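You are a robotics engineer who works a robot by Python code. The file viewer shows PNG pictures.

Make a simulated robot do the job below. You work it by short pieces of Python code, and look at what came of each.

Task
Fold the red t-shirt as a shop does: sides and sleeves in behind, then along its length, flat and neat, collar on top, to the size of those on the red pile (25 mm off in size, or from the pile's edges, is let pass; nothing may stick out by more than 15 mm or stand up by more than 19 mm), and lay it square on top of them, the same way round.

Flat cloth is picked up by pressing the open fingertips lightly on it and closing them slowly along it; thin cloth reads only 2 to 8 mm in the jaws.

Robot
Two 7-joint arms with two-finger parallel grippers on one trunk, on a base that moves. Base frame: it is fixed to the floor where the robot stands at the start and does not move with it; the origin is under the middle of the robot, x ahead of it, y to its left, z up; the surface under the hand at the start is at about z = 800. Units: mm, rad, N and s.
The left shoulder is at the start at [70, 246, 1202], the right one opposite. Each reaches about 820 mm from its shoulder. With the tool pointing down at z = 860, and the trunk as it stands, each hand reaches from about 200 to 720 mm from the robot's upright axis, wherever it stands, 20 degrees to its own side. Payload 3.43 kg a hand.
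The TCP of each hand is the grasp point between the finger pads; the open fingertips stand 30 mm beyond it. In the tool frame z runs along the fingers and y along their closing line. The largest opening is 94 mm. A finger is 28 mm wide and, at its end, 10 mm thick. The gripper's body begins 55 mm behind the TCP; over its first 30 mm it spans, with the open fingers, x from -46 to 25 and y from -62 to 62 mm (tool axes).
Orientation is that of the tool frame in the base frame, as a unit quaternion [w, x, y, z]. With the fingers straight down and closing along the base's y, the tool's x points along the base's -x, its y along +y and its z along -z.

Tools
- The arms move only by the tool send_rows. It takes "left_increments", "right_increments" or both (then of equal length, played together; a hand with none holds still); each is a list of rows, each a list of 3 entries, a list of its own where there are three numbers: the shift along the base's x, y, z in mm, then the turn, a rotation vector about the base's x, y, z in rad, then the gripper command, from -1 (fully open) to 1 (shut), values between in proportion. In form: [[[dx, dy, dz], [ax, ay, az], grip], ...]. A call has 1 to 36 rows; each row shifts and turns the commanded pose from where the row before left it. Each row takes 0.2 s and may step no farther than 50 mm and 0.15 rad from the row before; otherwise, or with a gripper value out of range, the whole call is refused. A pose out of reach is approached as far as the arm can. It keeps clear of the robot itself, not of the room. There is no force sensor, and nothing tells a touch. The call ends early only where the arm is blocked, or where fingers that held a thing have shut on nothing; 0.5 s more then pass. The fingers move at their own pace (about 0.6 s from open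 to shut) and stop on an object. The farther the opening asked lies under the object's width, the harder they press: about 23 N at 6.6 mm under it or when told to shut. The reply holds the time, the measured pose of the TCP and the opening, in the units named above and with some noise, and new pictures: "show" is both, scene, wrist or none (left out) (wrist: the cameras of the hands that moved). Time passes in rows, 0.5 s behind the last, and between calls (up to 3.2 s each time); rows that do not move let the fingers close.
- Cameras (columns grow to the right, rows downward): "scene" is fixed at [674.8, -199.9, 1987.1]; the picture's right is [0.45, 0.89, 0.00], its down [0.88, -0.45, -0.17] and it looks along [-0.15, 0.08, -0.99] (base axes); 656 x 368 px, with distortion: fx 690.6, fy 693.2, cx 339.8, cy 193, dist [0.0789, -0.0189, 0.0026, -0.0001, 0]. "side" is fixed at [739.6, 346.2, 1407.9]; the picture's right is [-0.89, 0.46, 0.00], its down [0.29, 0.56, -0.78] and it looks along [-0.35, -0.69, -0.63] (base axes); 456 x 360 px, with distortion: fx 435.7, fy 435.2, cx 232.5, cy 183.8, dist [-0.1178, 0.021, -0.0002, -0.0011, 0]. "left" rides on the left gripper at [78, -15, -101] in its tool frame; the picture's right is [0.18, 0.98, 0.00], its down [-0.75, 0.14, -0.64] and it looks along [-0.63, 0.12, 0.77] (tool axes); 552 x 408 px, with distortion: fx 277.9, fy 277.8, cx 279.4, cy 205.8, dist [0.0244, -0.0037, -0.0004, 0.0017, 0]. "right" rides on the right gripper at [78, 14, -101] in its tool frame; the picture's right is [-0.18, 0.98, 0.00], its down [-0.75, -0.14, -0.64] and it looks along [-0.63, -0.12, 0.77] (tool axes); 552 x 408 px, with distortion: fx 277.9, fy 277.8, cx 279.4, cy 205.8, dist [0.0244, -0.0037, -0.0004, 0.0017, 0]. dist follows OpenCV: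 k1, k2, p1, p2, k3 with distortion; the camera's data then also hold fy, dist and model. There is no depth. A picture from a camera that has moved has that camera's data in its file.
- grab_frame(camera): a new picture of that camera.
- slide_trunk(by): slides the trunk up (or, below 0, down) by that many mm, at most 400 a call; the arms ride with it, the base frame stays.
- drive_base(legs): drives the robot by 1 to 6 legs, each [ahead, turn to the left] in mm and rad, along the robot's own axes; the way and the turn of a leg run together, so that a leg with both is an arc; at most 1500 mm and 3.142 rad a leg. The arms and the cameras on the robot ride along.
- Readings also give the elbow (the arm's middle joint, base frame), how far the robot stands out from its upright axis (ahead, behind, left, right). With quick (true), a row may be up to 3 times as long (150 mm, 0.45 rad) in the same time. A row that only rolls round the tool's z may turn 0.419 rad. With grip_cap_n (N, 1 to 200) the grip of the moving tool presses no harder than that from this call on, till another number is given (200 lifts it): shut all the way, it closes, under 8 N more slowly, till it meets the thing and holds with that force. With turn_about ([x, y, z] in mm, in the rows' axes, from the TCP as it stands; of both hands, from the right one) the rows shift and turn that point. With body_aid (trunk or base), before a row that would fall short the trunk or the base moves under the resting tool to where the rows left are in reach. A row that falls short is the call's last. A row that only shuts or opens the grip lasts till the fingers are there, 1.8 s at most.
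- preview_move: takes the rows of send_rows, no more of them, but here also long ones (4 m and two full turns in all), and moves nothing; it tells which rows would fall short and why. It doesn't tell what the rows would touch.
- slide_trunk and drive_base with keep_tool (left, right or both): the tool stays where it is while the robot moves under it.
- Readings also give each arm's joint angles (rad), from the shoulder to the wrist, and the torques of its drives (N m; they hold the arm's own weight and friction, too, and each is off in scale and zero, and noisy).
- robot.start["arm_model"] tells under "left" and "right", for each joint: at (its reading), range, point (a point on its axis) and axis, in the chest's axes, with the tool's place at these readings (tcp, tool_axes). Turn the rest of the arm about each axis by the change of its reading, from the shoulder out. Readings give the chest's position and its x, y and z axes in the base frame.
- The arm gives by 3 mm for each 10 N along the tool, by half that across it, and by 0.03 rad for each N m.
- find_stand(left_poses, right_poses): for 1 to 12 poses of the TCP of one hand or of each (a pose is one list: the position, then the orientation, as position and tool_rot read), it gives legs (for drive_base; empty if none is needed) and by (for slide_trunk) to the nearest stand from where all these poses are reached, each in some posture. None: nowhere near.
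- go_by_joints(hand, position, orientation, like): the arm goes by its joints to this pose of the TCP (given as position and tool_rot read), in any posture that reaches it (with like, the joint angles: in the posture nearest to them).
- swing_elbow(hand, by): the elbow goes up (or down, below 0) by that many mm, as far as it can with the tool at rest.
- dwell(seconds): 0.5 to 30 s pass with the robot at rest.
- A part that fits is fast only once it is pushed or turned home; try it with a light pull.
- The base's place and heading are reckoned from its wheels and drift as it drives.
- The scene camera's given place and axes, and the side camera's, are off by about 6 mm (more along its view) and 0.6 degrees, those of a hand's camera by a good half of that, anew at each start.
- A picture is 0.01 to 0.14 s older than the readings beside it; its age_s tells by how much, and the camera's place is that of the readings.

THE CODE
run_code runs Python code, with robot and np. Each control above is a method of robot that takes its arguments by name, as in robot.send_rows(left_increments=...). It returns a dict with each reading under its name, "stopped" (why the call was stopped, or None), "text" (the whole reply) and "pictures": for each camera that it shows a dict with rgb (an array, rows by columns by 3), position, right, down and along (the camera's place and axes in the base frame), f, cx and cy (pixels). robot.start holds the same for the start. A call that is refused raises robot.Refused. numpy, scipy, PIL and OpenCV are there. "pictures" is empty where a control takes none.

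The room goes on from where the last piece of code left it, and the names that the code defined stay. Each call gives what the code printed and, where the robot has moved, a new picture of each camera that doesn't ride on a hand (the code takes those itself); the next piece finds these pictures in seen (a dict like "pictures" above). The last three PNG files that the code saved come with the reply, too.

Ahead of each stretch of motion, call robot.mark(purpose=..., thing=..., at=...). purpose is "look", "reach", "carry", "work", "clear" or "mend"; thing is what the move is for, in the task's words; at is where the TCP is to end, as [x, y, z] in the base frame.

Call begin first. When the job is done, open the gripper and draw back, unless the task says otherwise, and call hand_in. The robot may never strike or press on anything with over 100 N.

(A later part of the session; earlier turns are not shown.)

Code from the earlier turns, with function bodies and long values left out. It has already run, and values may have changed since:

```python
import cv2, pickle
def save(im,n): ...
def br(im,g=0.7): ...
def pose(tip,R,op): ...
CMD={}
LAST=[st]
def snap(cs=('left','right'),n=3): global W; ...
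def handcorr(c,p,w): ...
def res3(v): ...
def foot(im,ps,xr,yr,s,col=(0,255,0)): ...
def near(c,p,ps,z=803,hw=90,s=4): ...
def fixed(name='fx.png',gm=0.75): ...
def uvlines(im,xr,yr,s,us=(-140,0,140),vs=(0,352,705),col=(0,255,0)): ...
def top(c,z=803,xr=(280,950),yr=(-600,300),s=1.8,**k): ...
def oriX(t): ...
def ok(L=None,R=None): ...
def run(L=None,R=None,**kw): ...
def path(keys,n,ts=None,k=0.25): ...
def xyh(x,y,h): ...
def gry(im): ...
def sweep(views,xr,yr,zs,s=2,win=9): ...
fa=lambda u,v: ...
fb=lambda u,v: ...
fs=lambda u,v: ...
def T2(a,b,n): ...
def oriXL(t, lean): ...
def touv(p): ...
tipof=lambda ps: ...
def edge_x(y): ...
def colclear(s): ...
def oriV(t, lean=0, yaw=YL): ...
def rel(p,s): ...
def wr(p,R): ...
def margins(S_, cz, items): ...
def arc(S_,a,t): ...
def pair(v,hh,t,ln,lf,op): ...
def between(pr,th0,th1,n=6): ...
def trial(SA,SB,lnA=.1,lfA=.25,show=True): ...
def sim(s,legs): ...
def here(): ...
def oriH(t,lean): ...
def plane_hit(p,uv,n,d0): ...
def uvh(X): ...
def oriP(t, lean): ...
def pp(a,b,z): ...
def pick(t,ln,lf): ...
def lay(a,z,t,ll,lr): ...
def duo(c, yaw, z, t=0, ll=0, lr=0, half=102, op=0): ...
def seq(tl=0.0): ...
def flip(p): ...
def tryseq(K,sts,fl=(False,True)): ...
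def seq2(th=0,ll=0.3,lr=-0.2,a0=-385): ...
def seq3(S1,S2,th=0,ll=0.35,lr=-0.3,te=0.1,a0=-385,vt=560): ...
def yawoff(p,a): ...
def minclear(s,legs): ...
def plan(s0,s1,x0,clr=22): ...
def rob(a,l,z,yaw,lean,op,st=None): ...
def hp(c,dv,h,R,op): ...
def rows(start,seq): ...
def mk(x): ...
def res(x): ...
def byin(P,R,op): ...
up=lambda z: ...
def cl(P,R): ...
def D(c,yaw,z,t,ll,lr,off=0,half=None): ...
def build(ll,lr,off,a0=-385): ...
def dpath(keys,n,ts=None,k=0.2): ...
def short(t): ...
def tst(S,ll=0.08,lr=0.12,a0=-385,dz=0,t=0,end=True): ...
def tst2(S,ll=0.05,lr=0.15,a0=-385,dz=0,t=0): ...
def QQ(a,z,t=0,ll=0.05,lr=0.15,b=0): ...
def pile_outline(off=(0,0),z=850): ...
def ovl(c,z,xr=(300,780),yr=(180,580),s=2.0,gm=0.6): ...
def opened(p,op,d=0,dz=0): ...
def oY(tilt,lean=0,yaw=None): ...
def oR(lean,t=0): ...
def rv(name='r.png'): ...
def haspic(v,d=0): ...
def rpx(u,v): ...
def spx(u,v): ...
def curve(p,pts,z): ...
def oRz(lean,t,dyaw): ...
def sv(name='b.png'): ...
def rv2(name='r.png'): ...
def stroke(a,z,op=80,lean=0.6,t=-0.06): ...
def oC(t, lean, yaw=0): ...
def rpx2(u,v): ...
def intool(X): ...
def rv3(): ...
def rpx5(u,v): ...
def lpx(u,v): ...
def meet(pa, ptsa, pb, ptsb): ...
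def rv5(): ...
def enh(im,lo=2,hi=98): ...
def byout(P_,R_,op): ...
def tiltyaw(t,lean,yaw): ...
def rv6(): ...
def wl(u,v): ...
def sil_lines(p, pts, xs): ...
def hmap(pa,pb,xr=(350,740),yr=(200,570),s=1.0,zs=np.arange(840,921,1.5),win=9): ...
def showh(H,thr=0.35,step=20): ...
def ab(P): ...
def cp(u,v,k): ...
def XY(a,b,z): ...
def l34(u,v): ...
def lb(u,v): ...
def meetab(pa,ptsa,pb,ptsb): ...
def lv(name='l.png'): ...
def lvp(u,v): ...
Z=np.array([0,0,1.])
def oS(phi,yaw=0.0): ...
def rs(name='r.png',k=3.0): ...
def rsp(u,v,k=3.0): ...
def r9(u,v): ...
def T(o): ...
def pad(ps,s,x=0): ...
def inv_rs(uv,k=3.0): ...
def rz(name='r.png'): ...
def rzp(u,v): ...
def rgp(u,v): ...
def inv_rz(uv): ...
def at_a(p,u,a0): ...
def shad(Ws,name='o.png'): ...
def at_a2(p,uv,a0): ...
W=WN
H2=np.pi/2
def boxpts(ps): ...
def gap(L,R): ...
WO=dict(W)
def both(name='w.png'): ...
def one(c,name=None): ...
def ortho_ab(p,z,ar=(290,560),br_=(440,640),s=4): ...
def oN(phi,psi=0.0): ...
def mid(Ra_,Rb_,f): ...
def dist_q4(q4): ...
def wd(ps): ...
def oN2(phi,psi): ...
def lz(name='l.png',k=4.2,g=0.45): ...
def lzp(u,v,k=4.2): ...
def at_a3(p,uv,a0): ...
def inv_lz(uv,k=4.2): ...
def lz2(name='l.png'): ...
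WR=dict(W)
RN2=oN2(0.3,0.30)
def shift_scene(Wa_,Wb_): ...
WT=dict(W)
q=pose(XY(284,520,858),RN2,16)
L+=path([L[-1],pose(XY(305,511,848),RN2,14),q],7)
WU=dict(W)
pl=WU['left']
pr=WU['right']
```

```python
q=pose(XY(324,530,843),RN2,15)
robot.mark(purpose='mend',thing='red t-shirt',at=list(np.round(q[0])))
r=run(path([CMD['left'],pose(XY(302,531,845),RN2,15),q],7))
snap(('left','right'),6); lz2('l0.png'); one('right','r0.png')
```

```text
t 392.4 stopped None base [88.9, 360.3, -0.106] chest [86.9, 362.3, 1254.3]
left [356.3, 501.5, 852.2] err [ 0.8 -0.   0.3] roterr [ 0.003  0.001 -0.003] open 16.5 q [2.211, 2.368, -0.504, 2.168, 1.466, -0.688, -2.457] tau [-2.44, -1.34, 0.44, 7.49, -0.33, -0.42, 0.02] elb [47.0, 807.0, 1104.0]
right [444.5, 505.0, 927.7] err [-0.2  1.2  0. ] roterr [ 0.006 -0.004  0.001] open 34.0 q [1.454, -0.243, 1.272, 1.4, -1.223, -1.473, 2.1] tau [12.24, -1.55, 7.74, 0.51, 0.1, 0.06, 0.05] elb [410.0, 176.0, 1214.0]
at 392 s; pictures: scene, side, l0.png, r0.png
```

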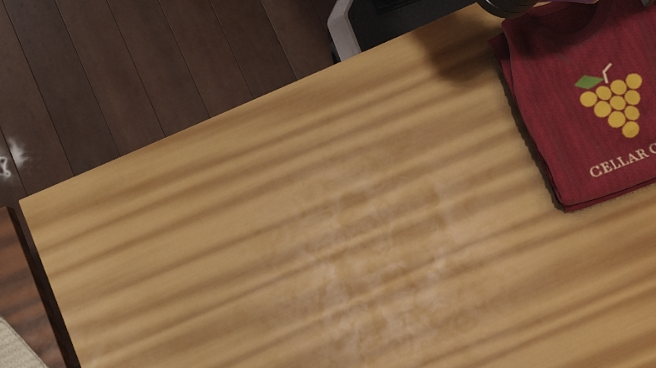

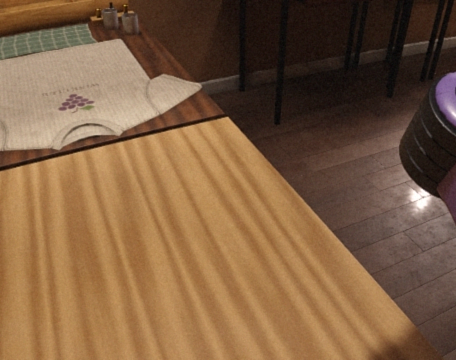

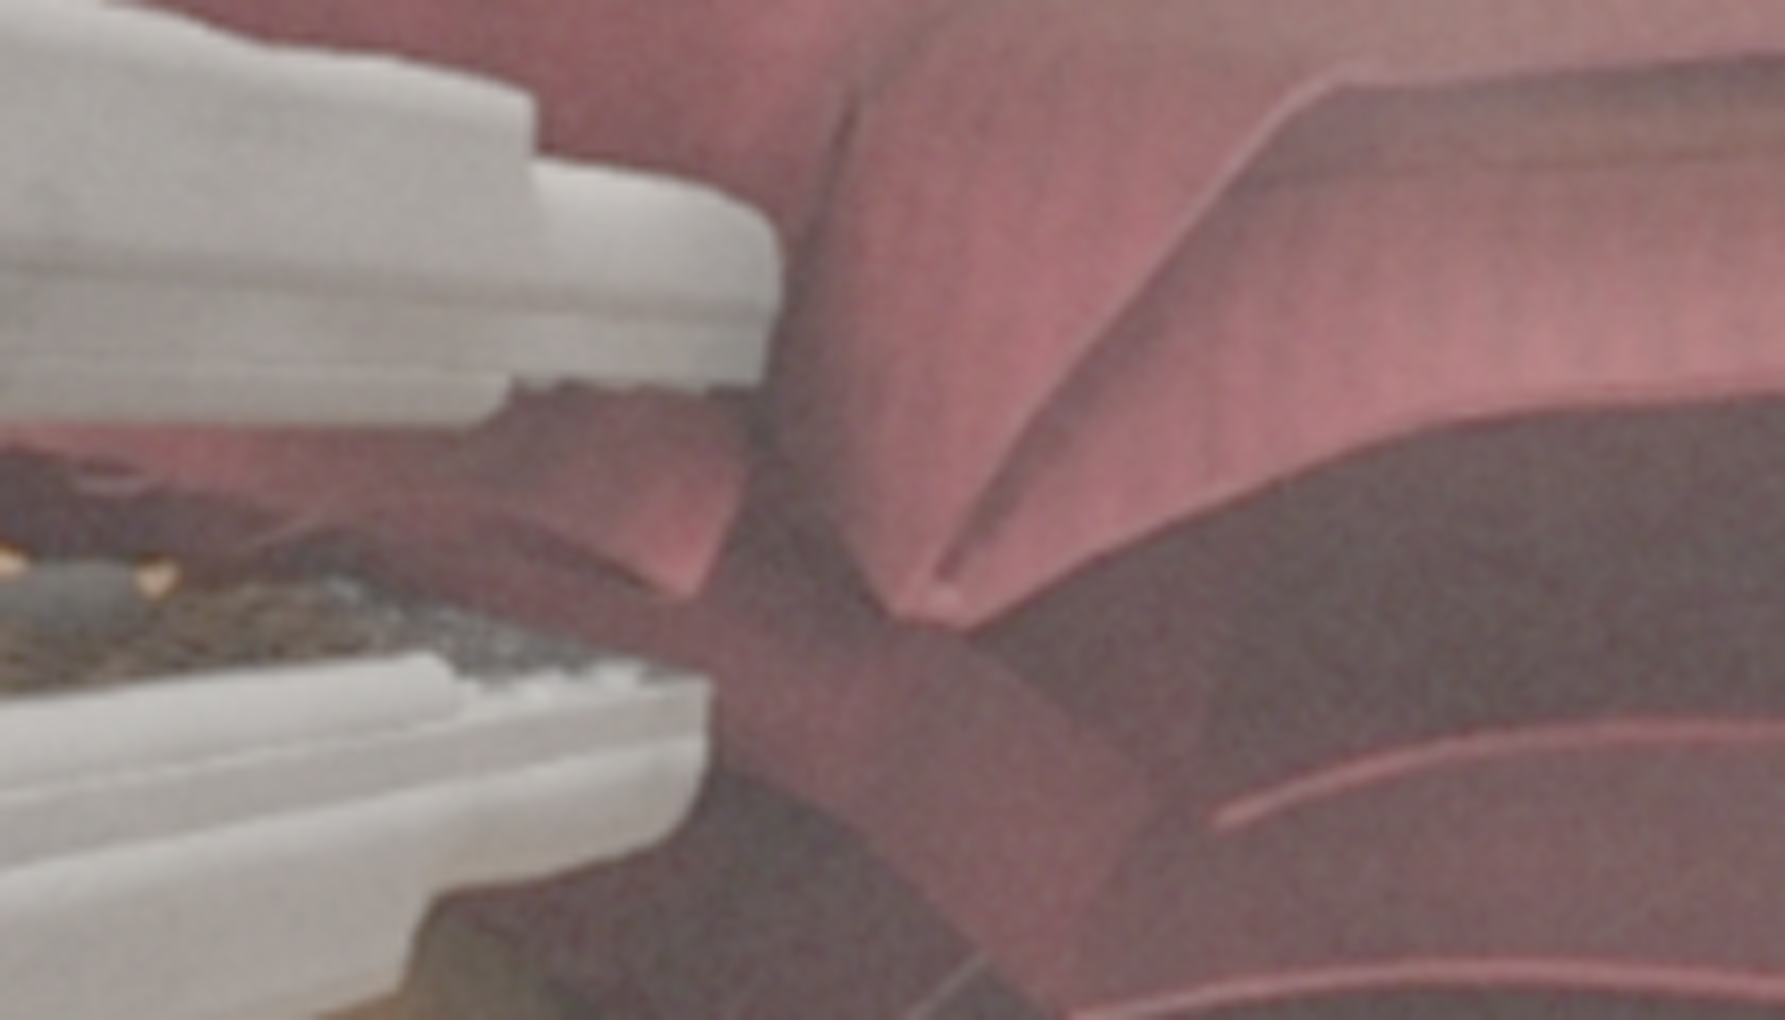

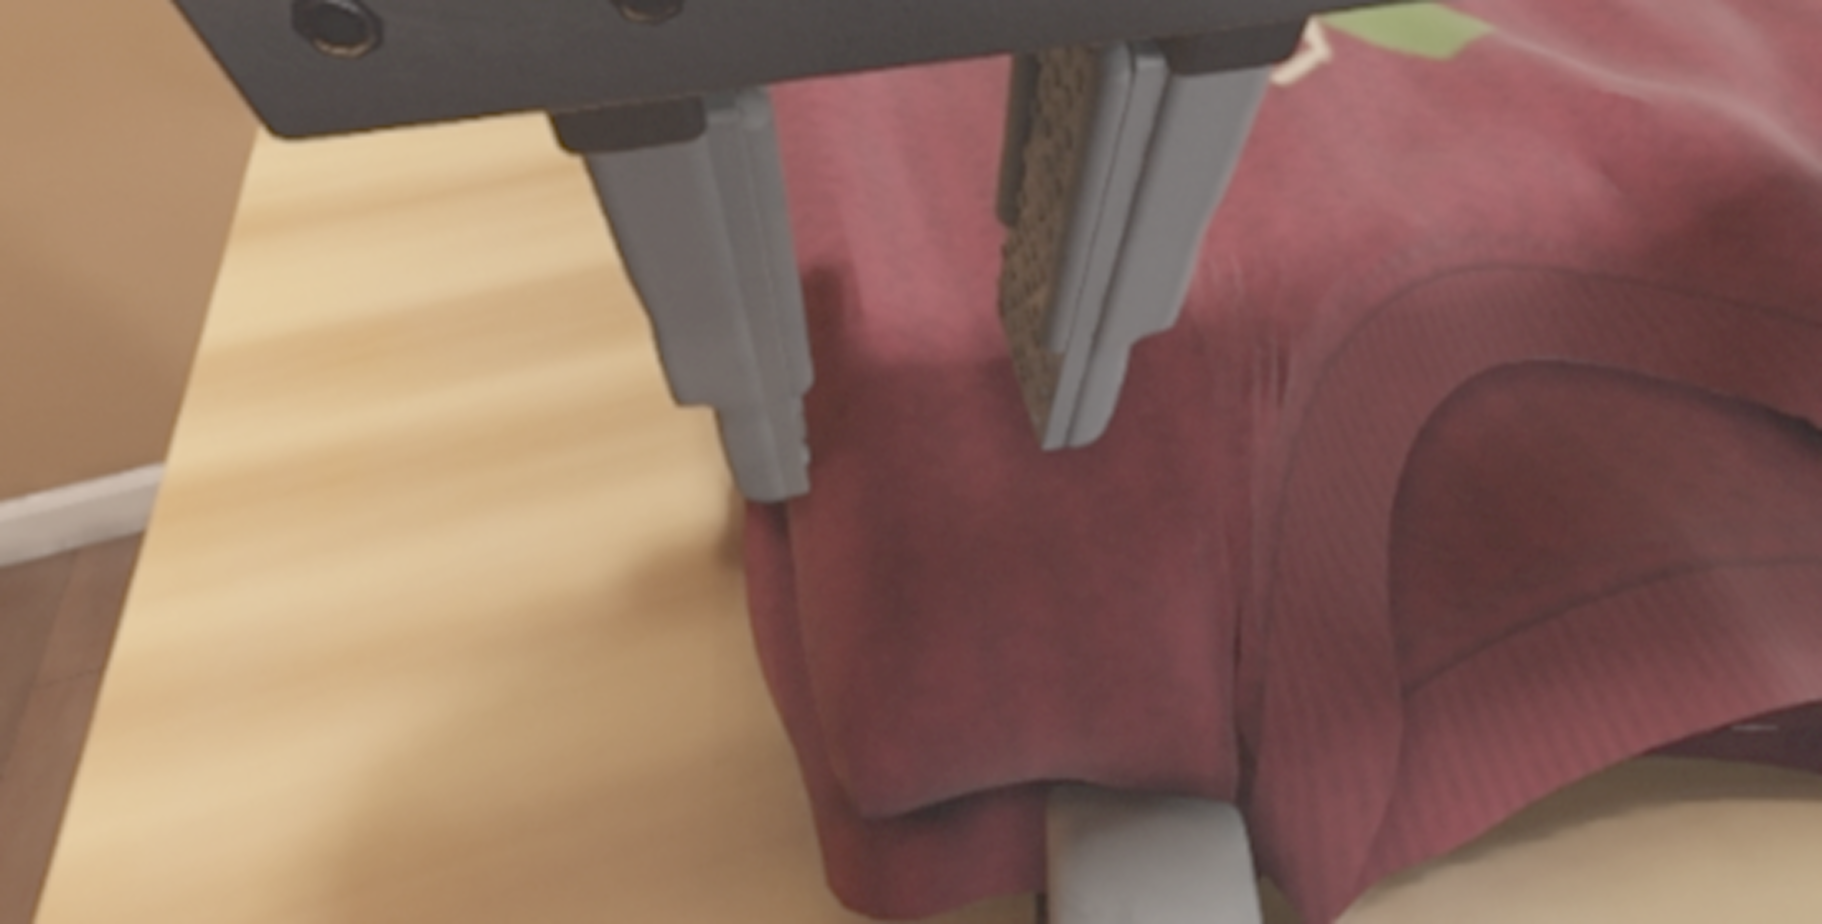

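```python
RP=oS(H2-0.48)
q=pose(XY(323.5,527,845),RN2,0); qr=byout(XY(376,474,846),RP,88)
robot.mark(purpose='mend',thing='red t-shirt',at=list(np.round(qr[0])))
L=[pose(XY(324,528,843.5),RN2,10),pose(XY(323.5,527,844.5),RN2,4)]+[q]*9
Rr=path([CMD['right'],byout(XY(378,480,892),mid(CMD['right'][1],RP,0.8),80),qr],11,ts=[0,0.55,1])
print(gap(L,Rr))
r=run(L,Rr)
snap(('left','right','scene'),5); WV=dict(W); lz(); one('right')
```

```text
[58, 62, 64, 65, 67, 68, 66, 62, 61, 55, 52]
t 395.2 stopped None base [88.9, 360.3, -0.106] chest [86.8, 362.3, 1254.1]
left [355.4, 498.2, 854.1] err [ 0.7 -0.4  0.2] roterr [ 0.001  0.001 -0.002] open 2.6 q [2.21, 2.377, -0.508, 2.176, 1.47, -0.684, -2.475] tau [-2.79, -1.97, 0.21, 7.31, -0.43, -0.5, 0.06] elb [45.0, 806.0, 1103.0]
right [429.5, 454.5, 893.2] err [-0.5  1.   0.3] roterr [-0.003 -0.003  0.001] open 88.4 q [1.279, 0.206, 1.264, 1.812, -1.78, -0.965, 2.004] tau [11.77, -2.18, 6.51, 2.92, 0.26, 0.12, 0.06] elb [399.0, 48.0, 1163.0]
at 395 s; pictures: scene, side, l.png, r.png
```

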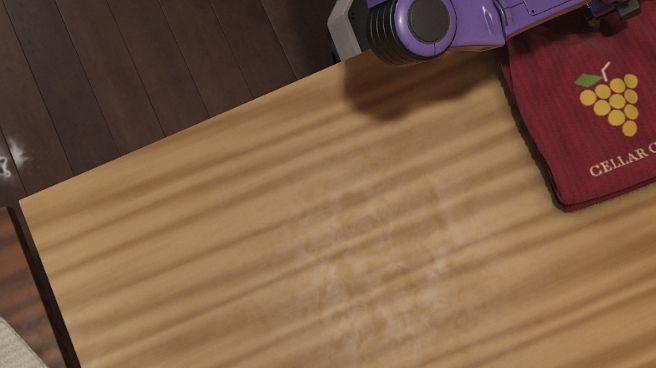

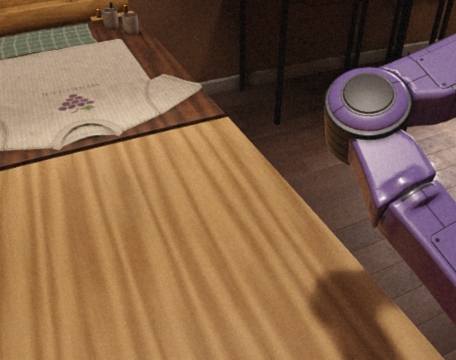

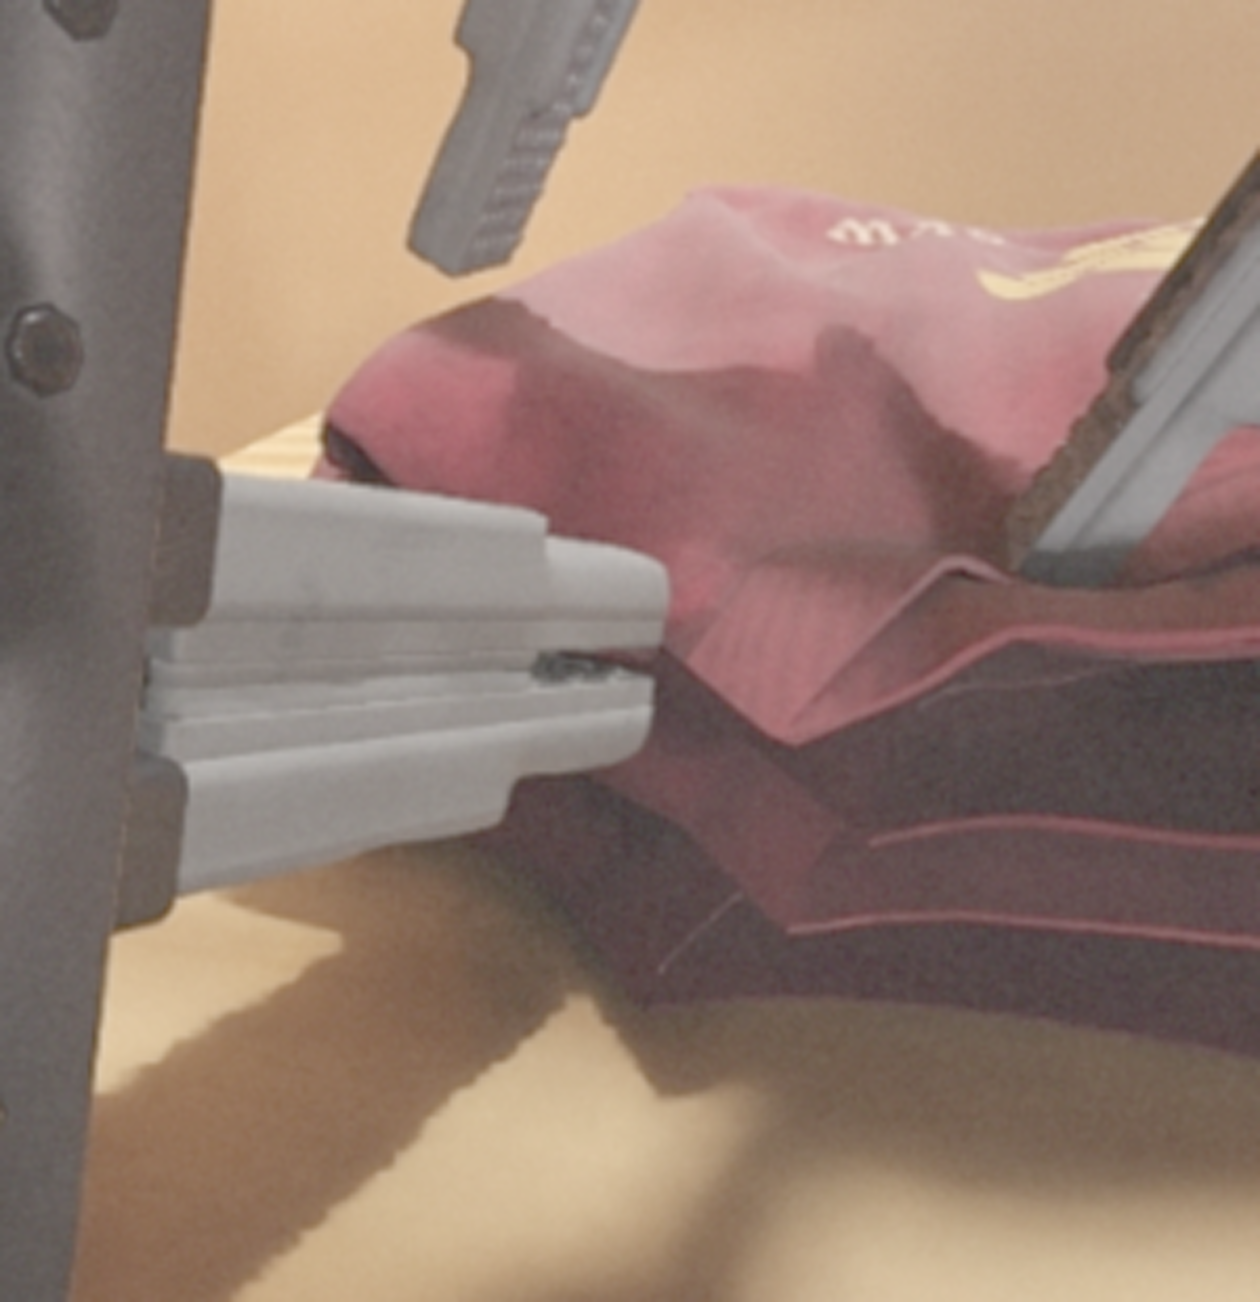

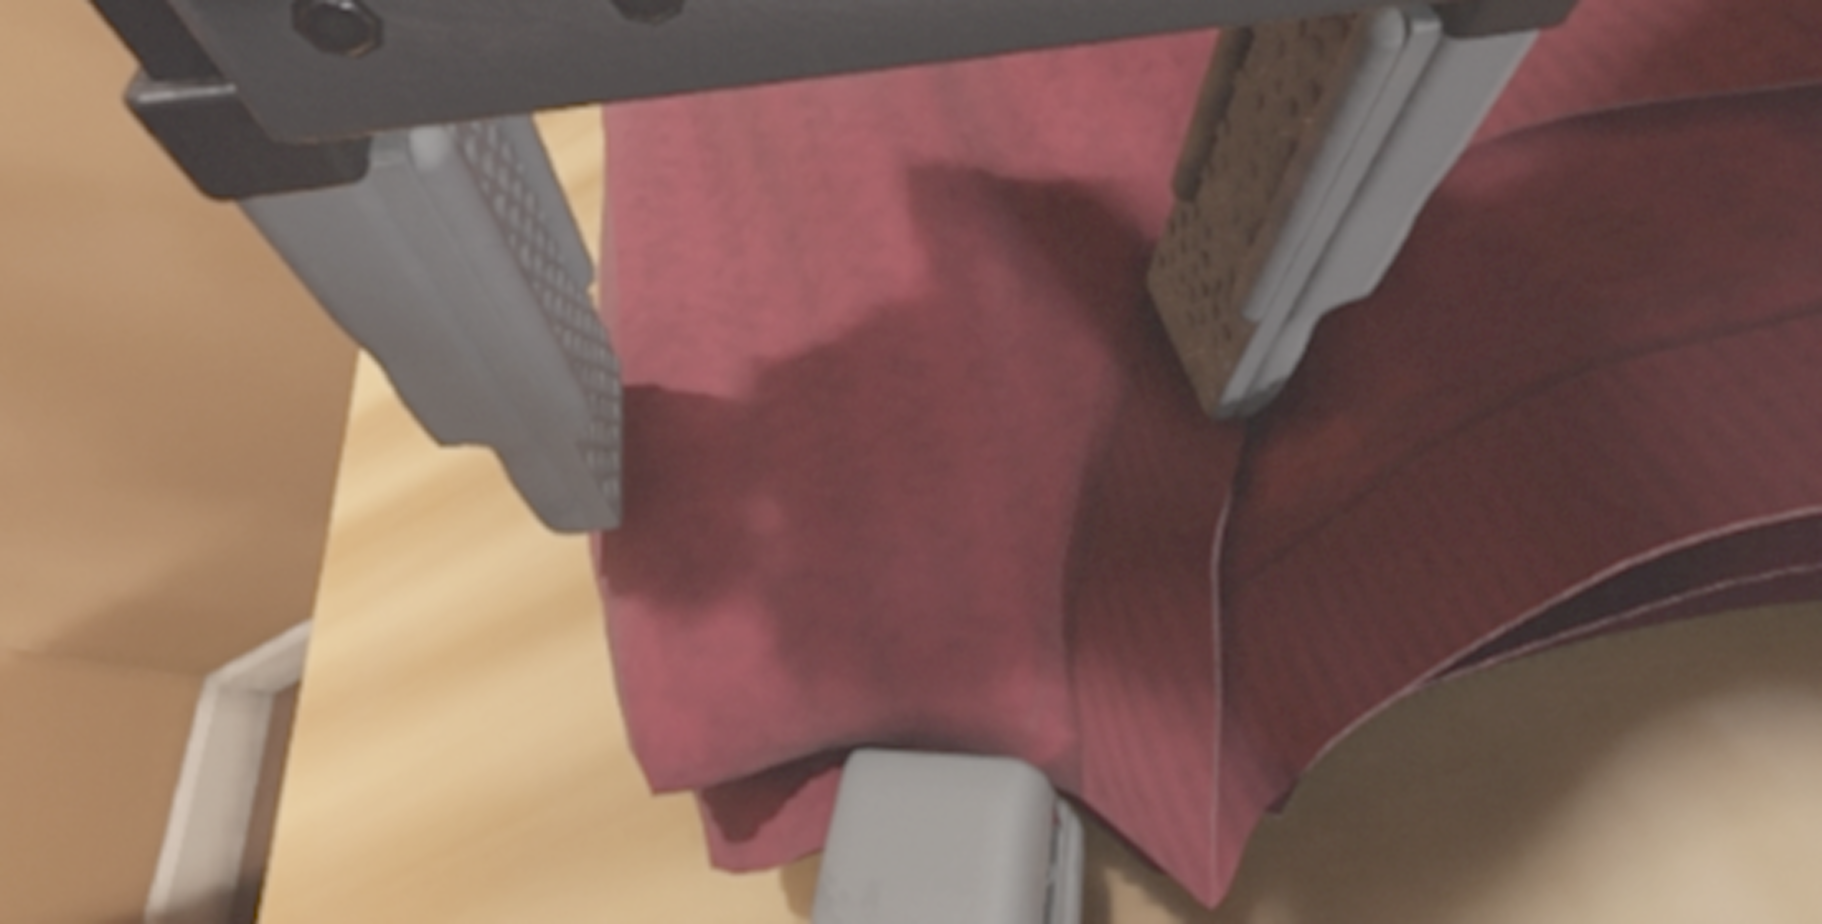

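```python
print(ab(tipof(CMD['left'])), ab(tipof(CMD['right'])))
q=pose(XY(323,497,846),RN2,0)
robot.mark(purpose='mend',thing='red t-shirt',at=list(np.round(q[0])))
L=path([CMD['left'],q],8); print(gap(L,[CMD['right']]*len(L)))
r=run(L)
snap(('left','right','scene'),5); WX=dict(W); lz(); one('right')
```

```text
[323.5 527. ] [376. 513.]
[53, 55, 56, 53, 50, 48, 46, 46]
t 397.4 stopped None base [88.9, 360.3, -0.106] chest [86.8, 362.2, 1254.2]
left [352.1, 468.8, 855.3] err [ 1.3 -0.   0.4] roterr [ 0.003  0.001 -0.003] open 2.6 q [2.33, 2.379, -0.665, 2.166, 1.602, -0.768, -2.592] tau [-1.99, -1.01, -0.67, 7.33, -0.5, -0.3, 0.08] elb [60.0, 801.0, 1084.0]
right [429.7, 454.2, 893.3] err [-0.3  0.7  0.4] roterr [-0.003 -0.003 -0.001] open 88.8 q [1.279, 0.206, 1.264, 1.812, -1.778, -0.965, 2.004] tau [11.27, -2.56, 7.34, 2.72, 0.08, 0.49, 0.04] elb [399.0, 48.0, 1163.0]
at 398 s; pictures: scene, side, l.png, r.png
```

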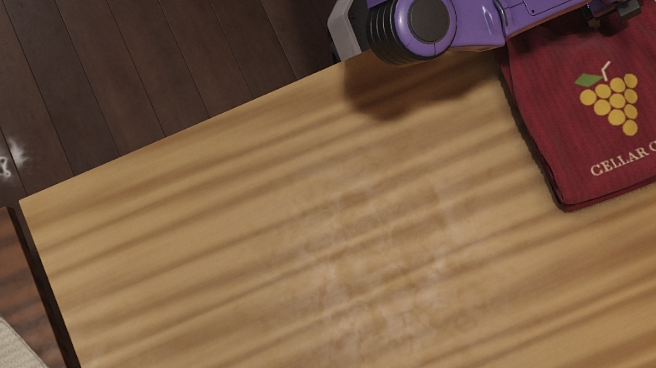

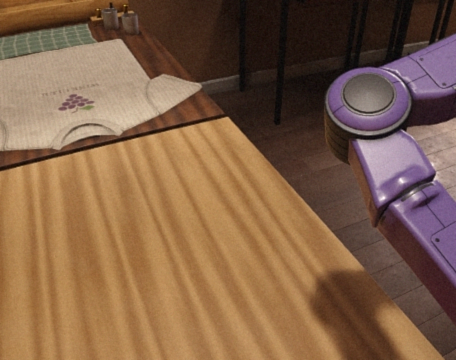

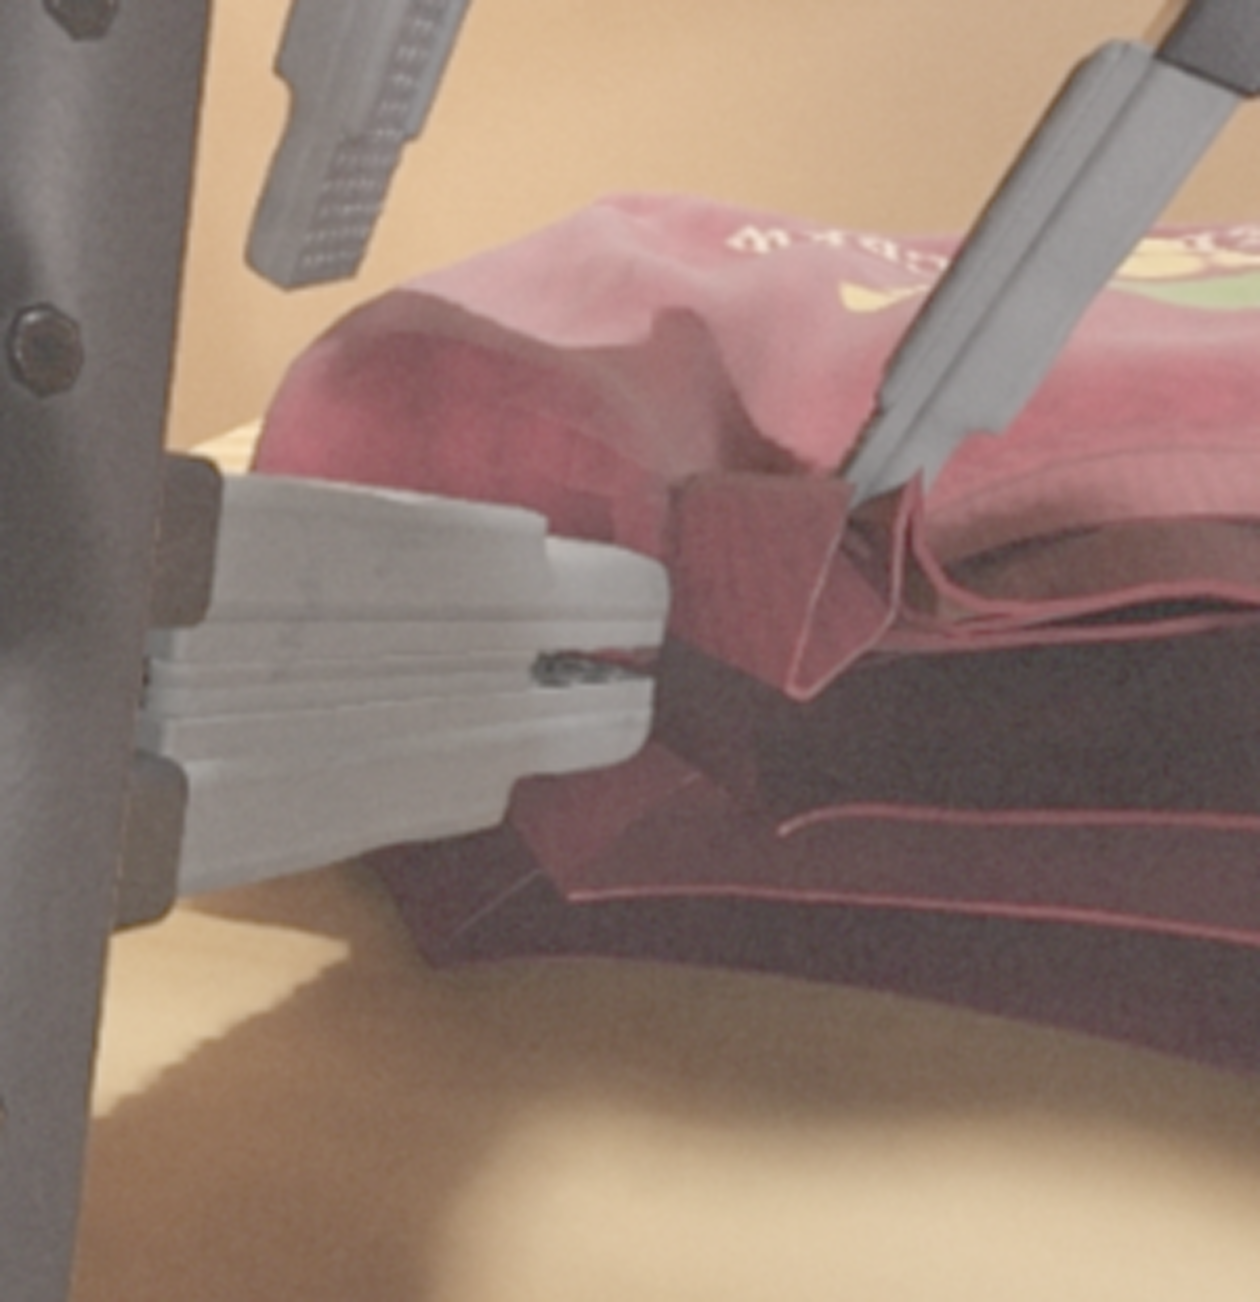

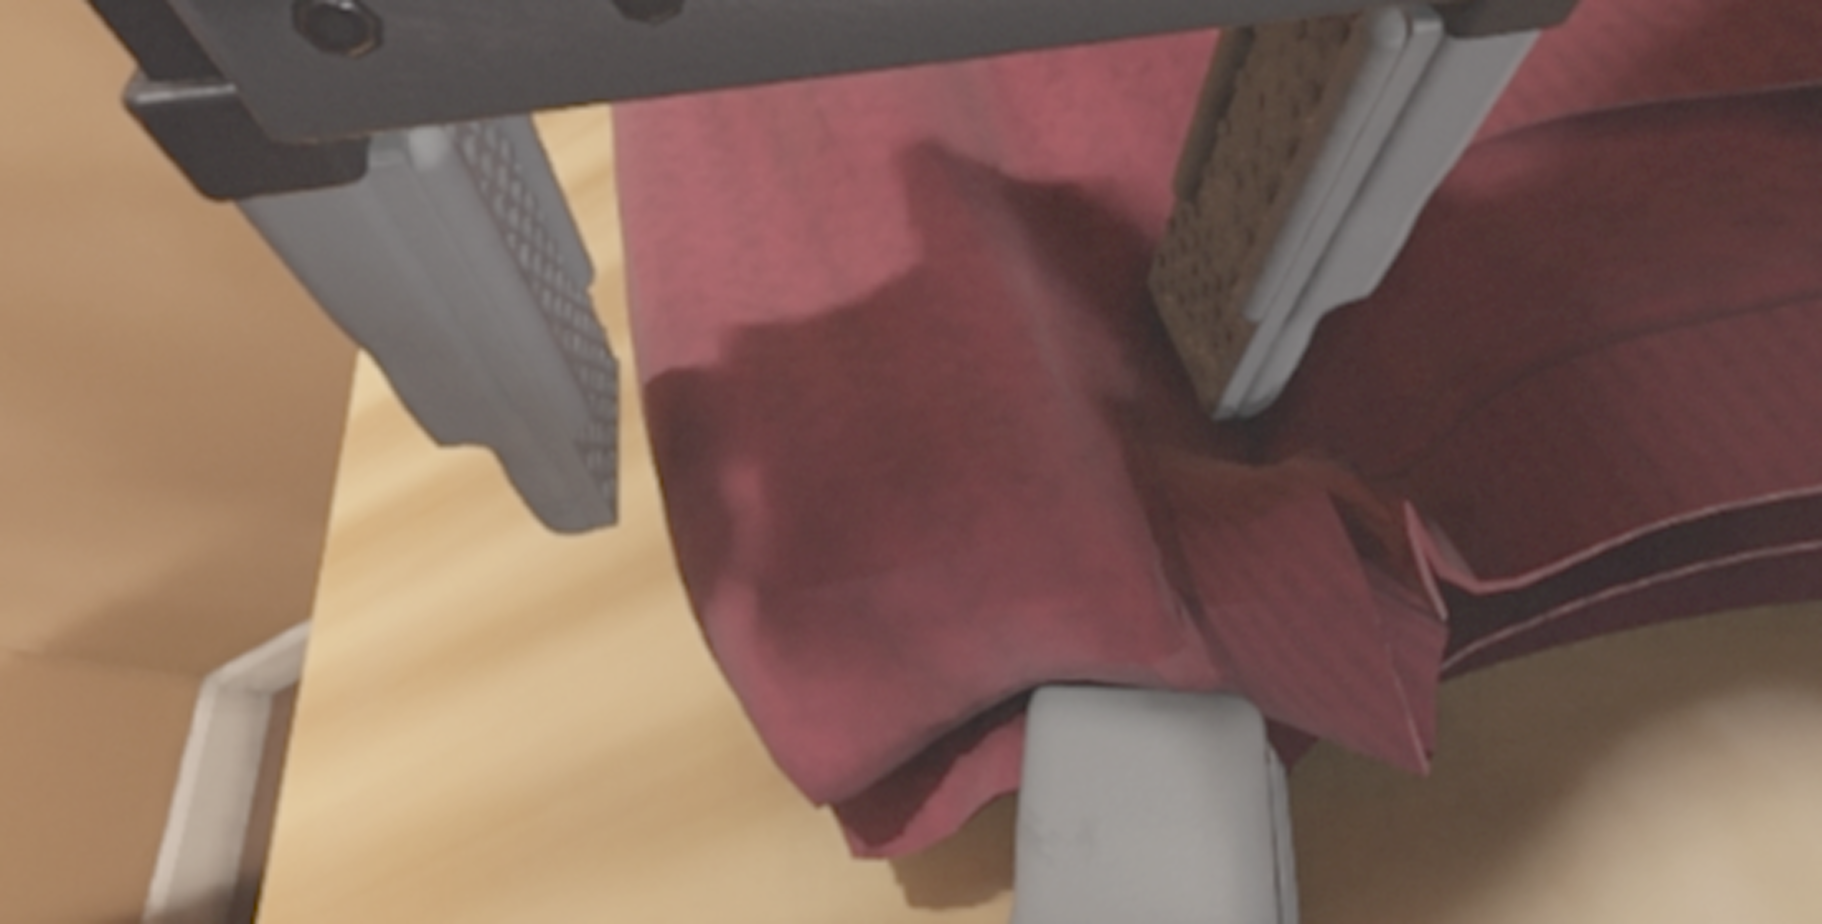

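```python
print(ab(tipof(CMD['left'])), ab(tipof(CMD['right'])), LAST[-1]['clock'])
for nm,Wd,pts in [('before',WV,[((712,865),843),((655,792),868),((600,560),872),((603,200),876)]),('now',WX,[((855,855),846),((820,803),868),((700,610),874),((645,385),876),((618,200),876)])]:
    print(nm,[ab(plane_hit(Wd['right'],rpx2(*u),Z,z)).tolist() for u,z in pts])
print(shift_scene(WU,WX))
```

```text
[323. 497.] [376. 513.] 397.4
before [[325.1, 570.3], [331.5, 561.5], [366.9, 569.1], [445.4, 567.3]]
now [[320.4, 542.9], [323.9, 535.0], [351.5, 548.1], [393.4, 556.3], [443.0, 563.0]]
[(-2.9000000953674316, 0.4000000059604645), (-1.2999999523162842, 1.399999976158142), (22.100000381469727, -9.800000190734863), (-0.0, -0.4000000059604645), (-0.20000000298023224, 1.5)]
at 398 s; pictures: none, as the robot has not moved
```

```python
RP2=oS(H2-0.05)
k1=byout(XY(376,474,846),oS(H2-0.52),62); k2=byout(XY(376,474,846),RP2,52)
k1=byout(XY(376,474,846),oS(H2-0.62),66)
Rr=path([CMD['right'],k1,k2],11,ts=[0,0.35,1])
print([(ab(pad(q_,1))[1],round(pad(q_,1)[2]),ab(pad(q_,-1))[1],round(pad(q_,-1)[2])) for q_ in Rr]); print(gap([CMD['left']]*len(Rr),Rr))
robot.mark(purpose='mend',thing='red t-shirt',at=list(np.round(k2[0])))
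r=run(None,Rr+[k2])
snap(('left','right','scene'),5); WY=dict(W); lz(); one('right')
```

```text
[(np.float64(549.9), 887, np.float64(474.1), 846), (np.float64(543.6), 887, np.float64(474.1), 845), (np.float64(534.7), 887, np.float64(473.7), 845), (np.float64(528.5), 885, np.float64(473.7), 846), (np.float64(526.5), 882, np.float64(474.8), 846), (np.float64(525.5), 878, np.float64(475.2), 847), (np.float64(525.2), 872, np.float64(475.1), 846), (np.float64(525.4), 864, np.float64(474.7), 846), (np.float64(525.7), 856, np.float64(474.3), 846), (np.float64(525.9), 851, np.float64(474.1), 846), (np.float64(525.9), 849, np.float64(474.0), 846)]
[46, 46, 46, 46, 45, 45, 45, 42, 40, 33, 32]
t 400.5 stopped None base [88.9, 360.3, -0.106] chest [86.8, 362.4, 1253.7]
left [351.9, 468.8, 855.1] err [ 1.1 -0.   0.2] roterr [ 0.001  0.001 -0.002] open 2.6 q [2.328, 2.379, -0.665, 2.168, 1.604, -0.768, -2.594] tau [-2.45, -1.98, -0.27, 7.68, -0.56, -0.32, 0.08] elb [60.0, 801.0, 1084.0]
right [429.5, 453.6, 877.8] err [-0.4  0.8  0.5] roterr [ 0.002 -0.001 -0.001] open 52.8 q [1.381, -0.086, 1.194, 1.566, -1.391, -1.377, 2.122] tau [11.89, -2.31, 7.0, 1.79, 0.26, -0.1, 0.05] elb [412.0, 131.0, 1189.0]
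at 401 s; pictures: scene, side, l.png, r.png
```

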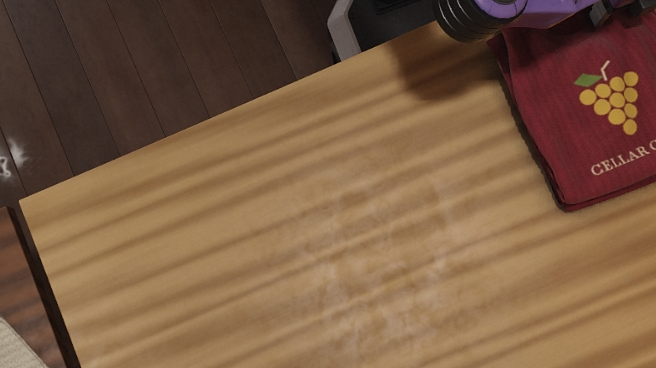

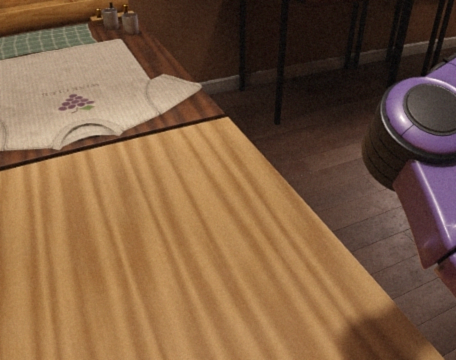

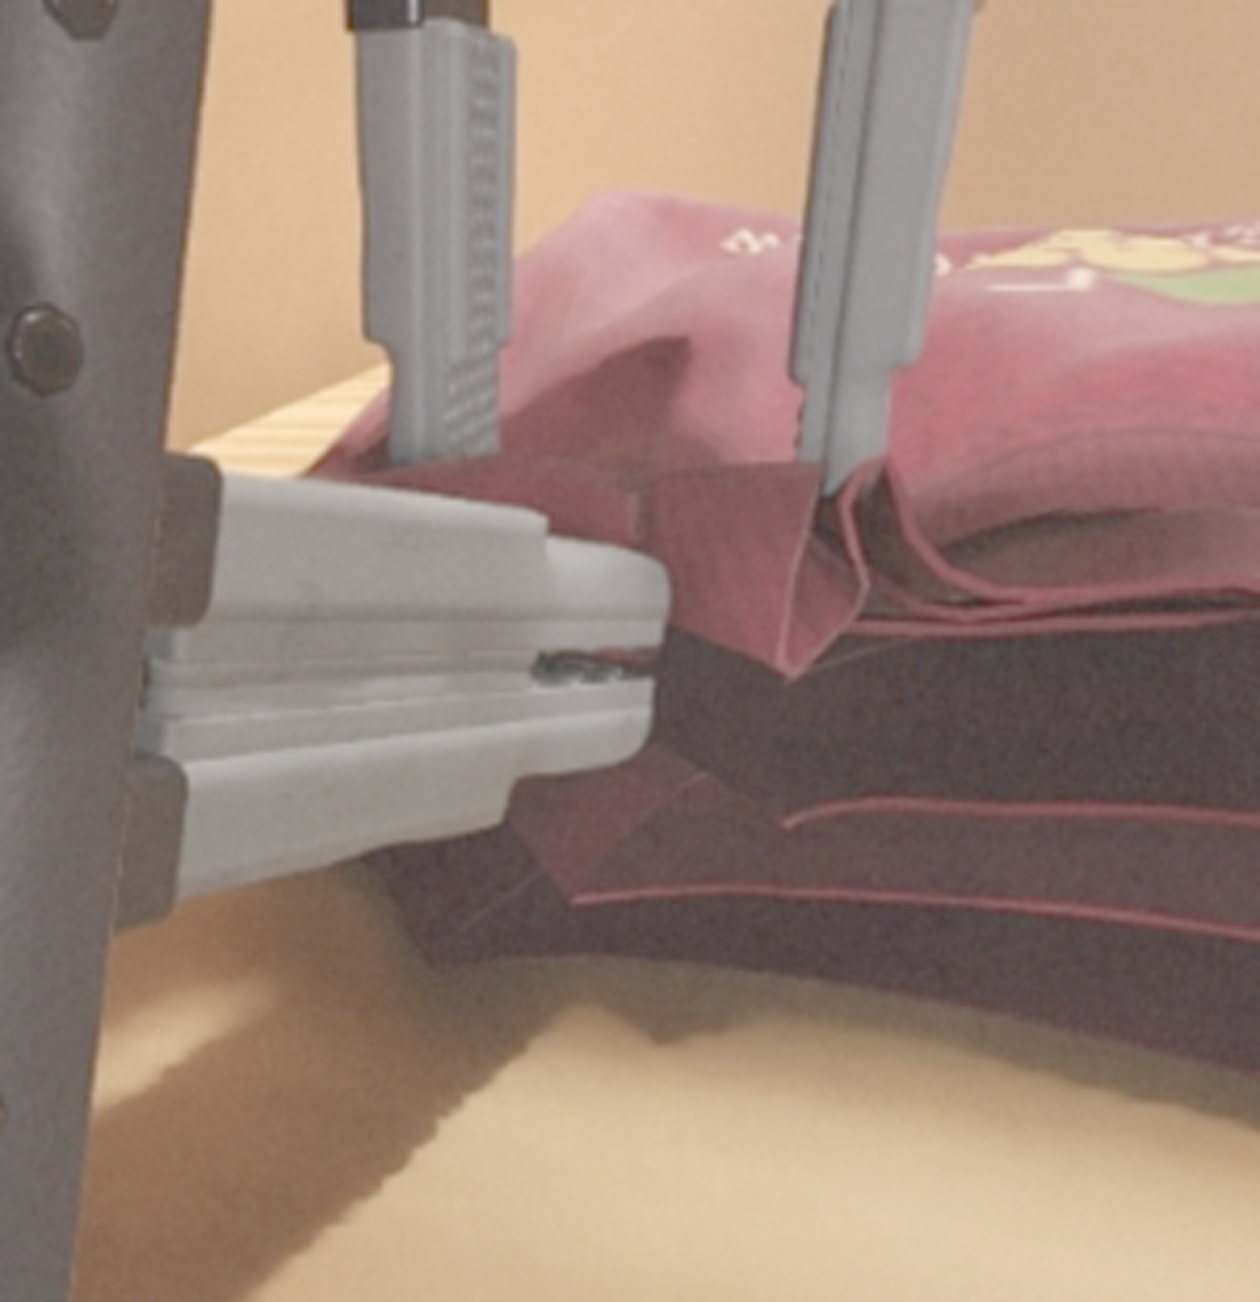

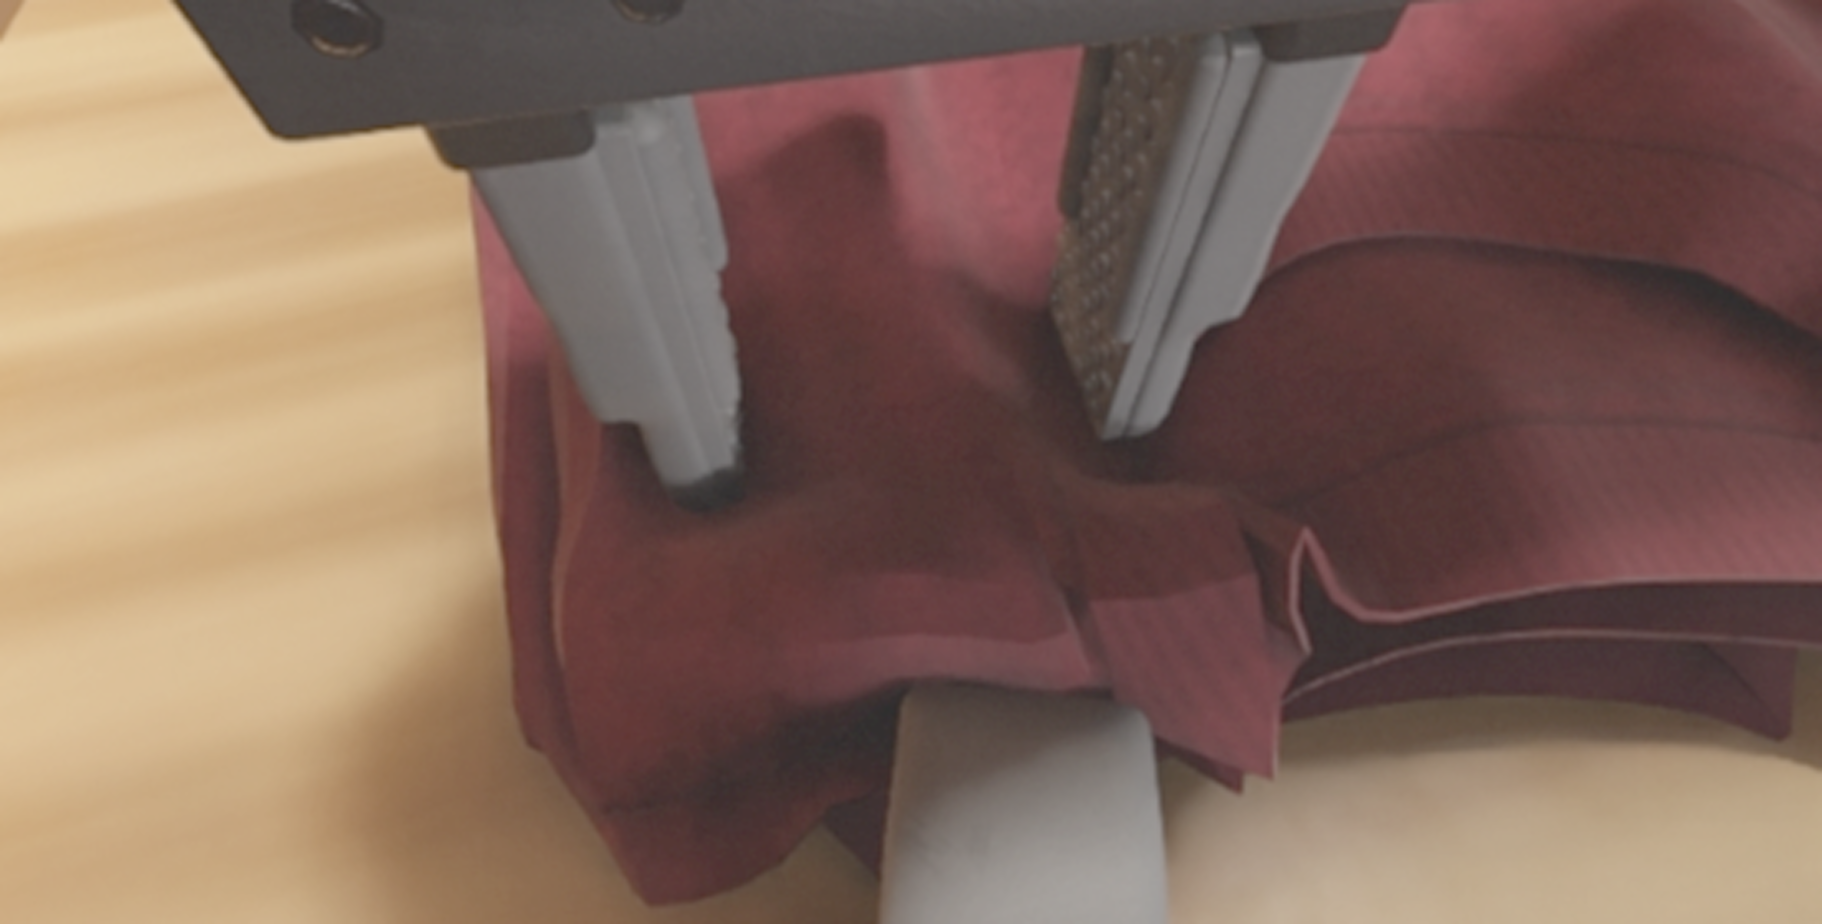

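```python
print([ab(plane_hit(WY['right'],rpx2(*u),Z,z)).tolist() for u,z in [((645,902),842),((560,780),845),((510,650),850),((495,450),853),((472,200),856),((555,600),860),((550,380),862)]])
q=pose(XY(284,512,858),RN2,16)
robot.mark(purpose='clear',thing='red t-shirt',at=list(np.round(q[0])))
L=[pose(XY(323,497,846),RN2,14),pose(XY(322,497,846),RN2,14)]
L+=path([L[-1],pose(XY(305,501,847),RN2,14),q],7)
print(gap(L,[CMD['right']]*len(L)))
r=run(L)
snap(('left','right'),4); WZ=dict(W); lz('l0.png')
qr=byout(XY(380,500,900),RP2,52)
robot.mark(purpose='clear',thing='red t-shirt',at=list(np.round(qr[0])))
r=run(None,path([CMD['right'],byout(XY(376,475,876),RP2,52),qr],8))
snap(('left','right','scene'),6); X1=dict(W); lz(); one('right')
```

```text
[[317.6, 543.4], [332.1, 553.3], [347.9, 559.1], [377.0, 562.7], [428.6, 570.4], [349.2, 549.9], [381.5, 551.8]]
[32, 32, 33, 35, 39, 43, 48, 53, 55]
t 403.8 stopped None base [88.9, 360.3, -0.106] chest [86.8, 362.3, 1253.7]
left [315.0, 487.3, 867.4] err [ 1.2 -0.9  0.5] roterr [ 0.001  0.004 -0.003] open 16.5 q [2.197, 2.292, -0.654, 2.218, 1.531, -0.874, -2.477] tau [-3.74, -1.27, -0.8, 6.95, -0.58, -0.52, 0.08] elb [55.0, 820.0, 1115.0]
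right [429.6, 453.9, 877.3] err [-0.3  1.1  0. ] roterr [ 0.002  0.001 -0.001] open 52.8 q [1.381, -0.087, 1.194, 1.562, -1.391, -1.375, 2.121] tau [11.82, -1.77, 7.14, 1.52, 0.16, -0.09, 0.05] elb [412.0, 131.0, 1189.0]
t 405.9 stopped None base [88.9, 360.3, -0.106] chest [86.9, 362.3, 1254.0]
left [315.4, 487.6, 867.1] err [ 1.6 -0.6  0.2] roterr [ 0.001  0.004 -0.003] open 16.5 q [2.197, 2.292, -0.653, 2.217, 1.529, -0.873, -2.475] tau [-3.15, -1.3, -0.74, 6.82, -0.56, -0.46, 0.09] elb [55.0, 820.0, 1115.0]
right [436.3, 478.9, 930.6] err [-0.5  0.7 -0.7] roterr [ 0.     0.001 -0.001] open 52.8 q [1.464, -0.143, 1.278, 1.539, -1.253, -1.471, 2.142] tau [12.97, -1.72, 8.1, 0.43, 0.16, 0.0, 0.08] elb [415.0, 148.0, 1216.0]
at 406 s; pictures: scene, side, l0.png, l.png, r.png
```

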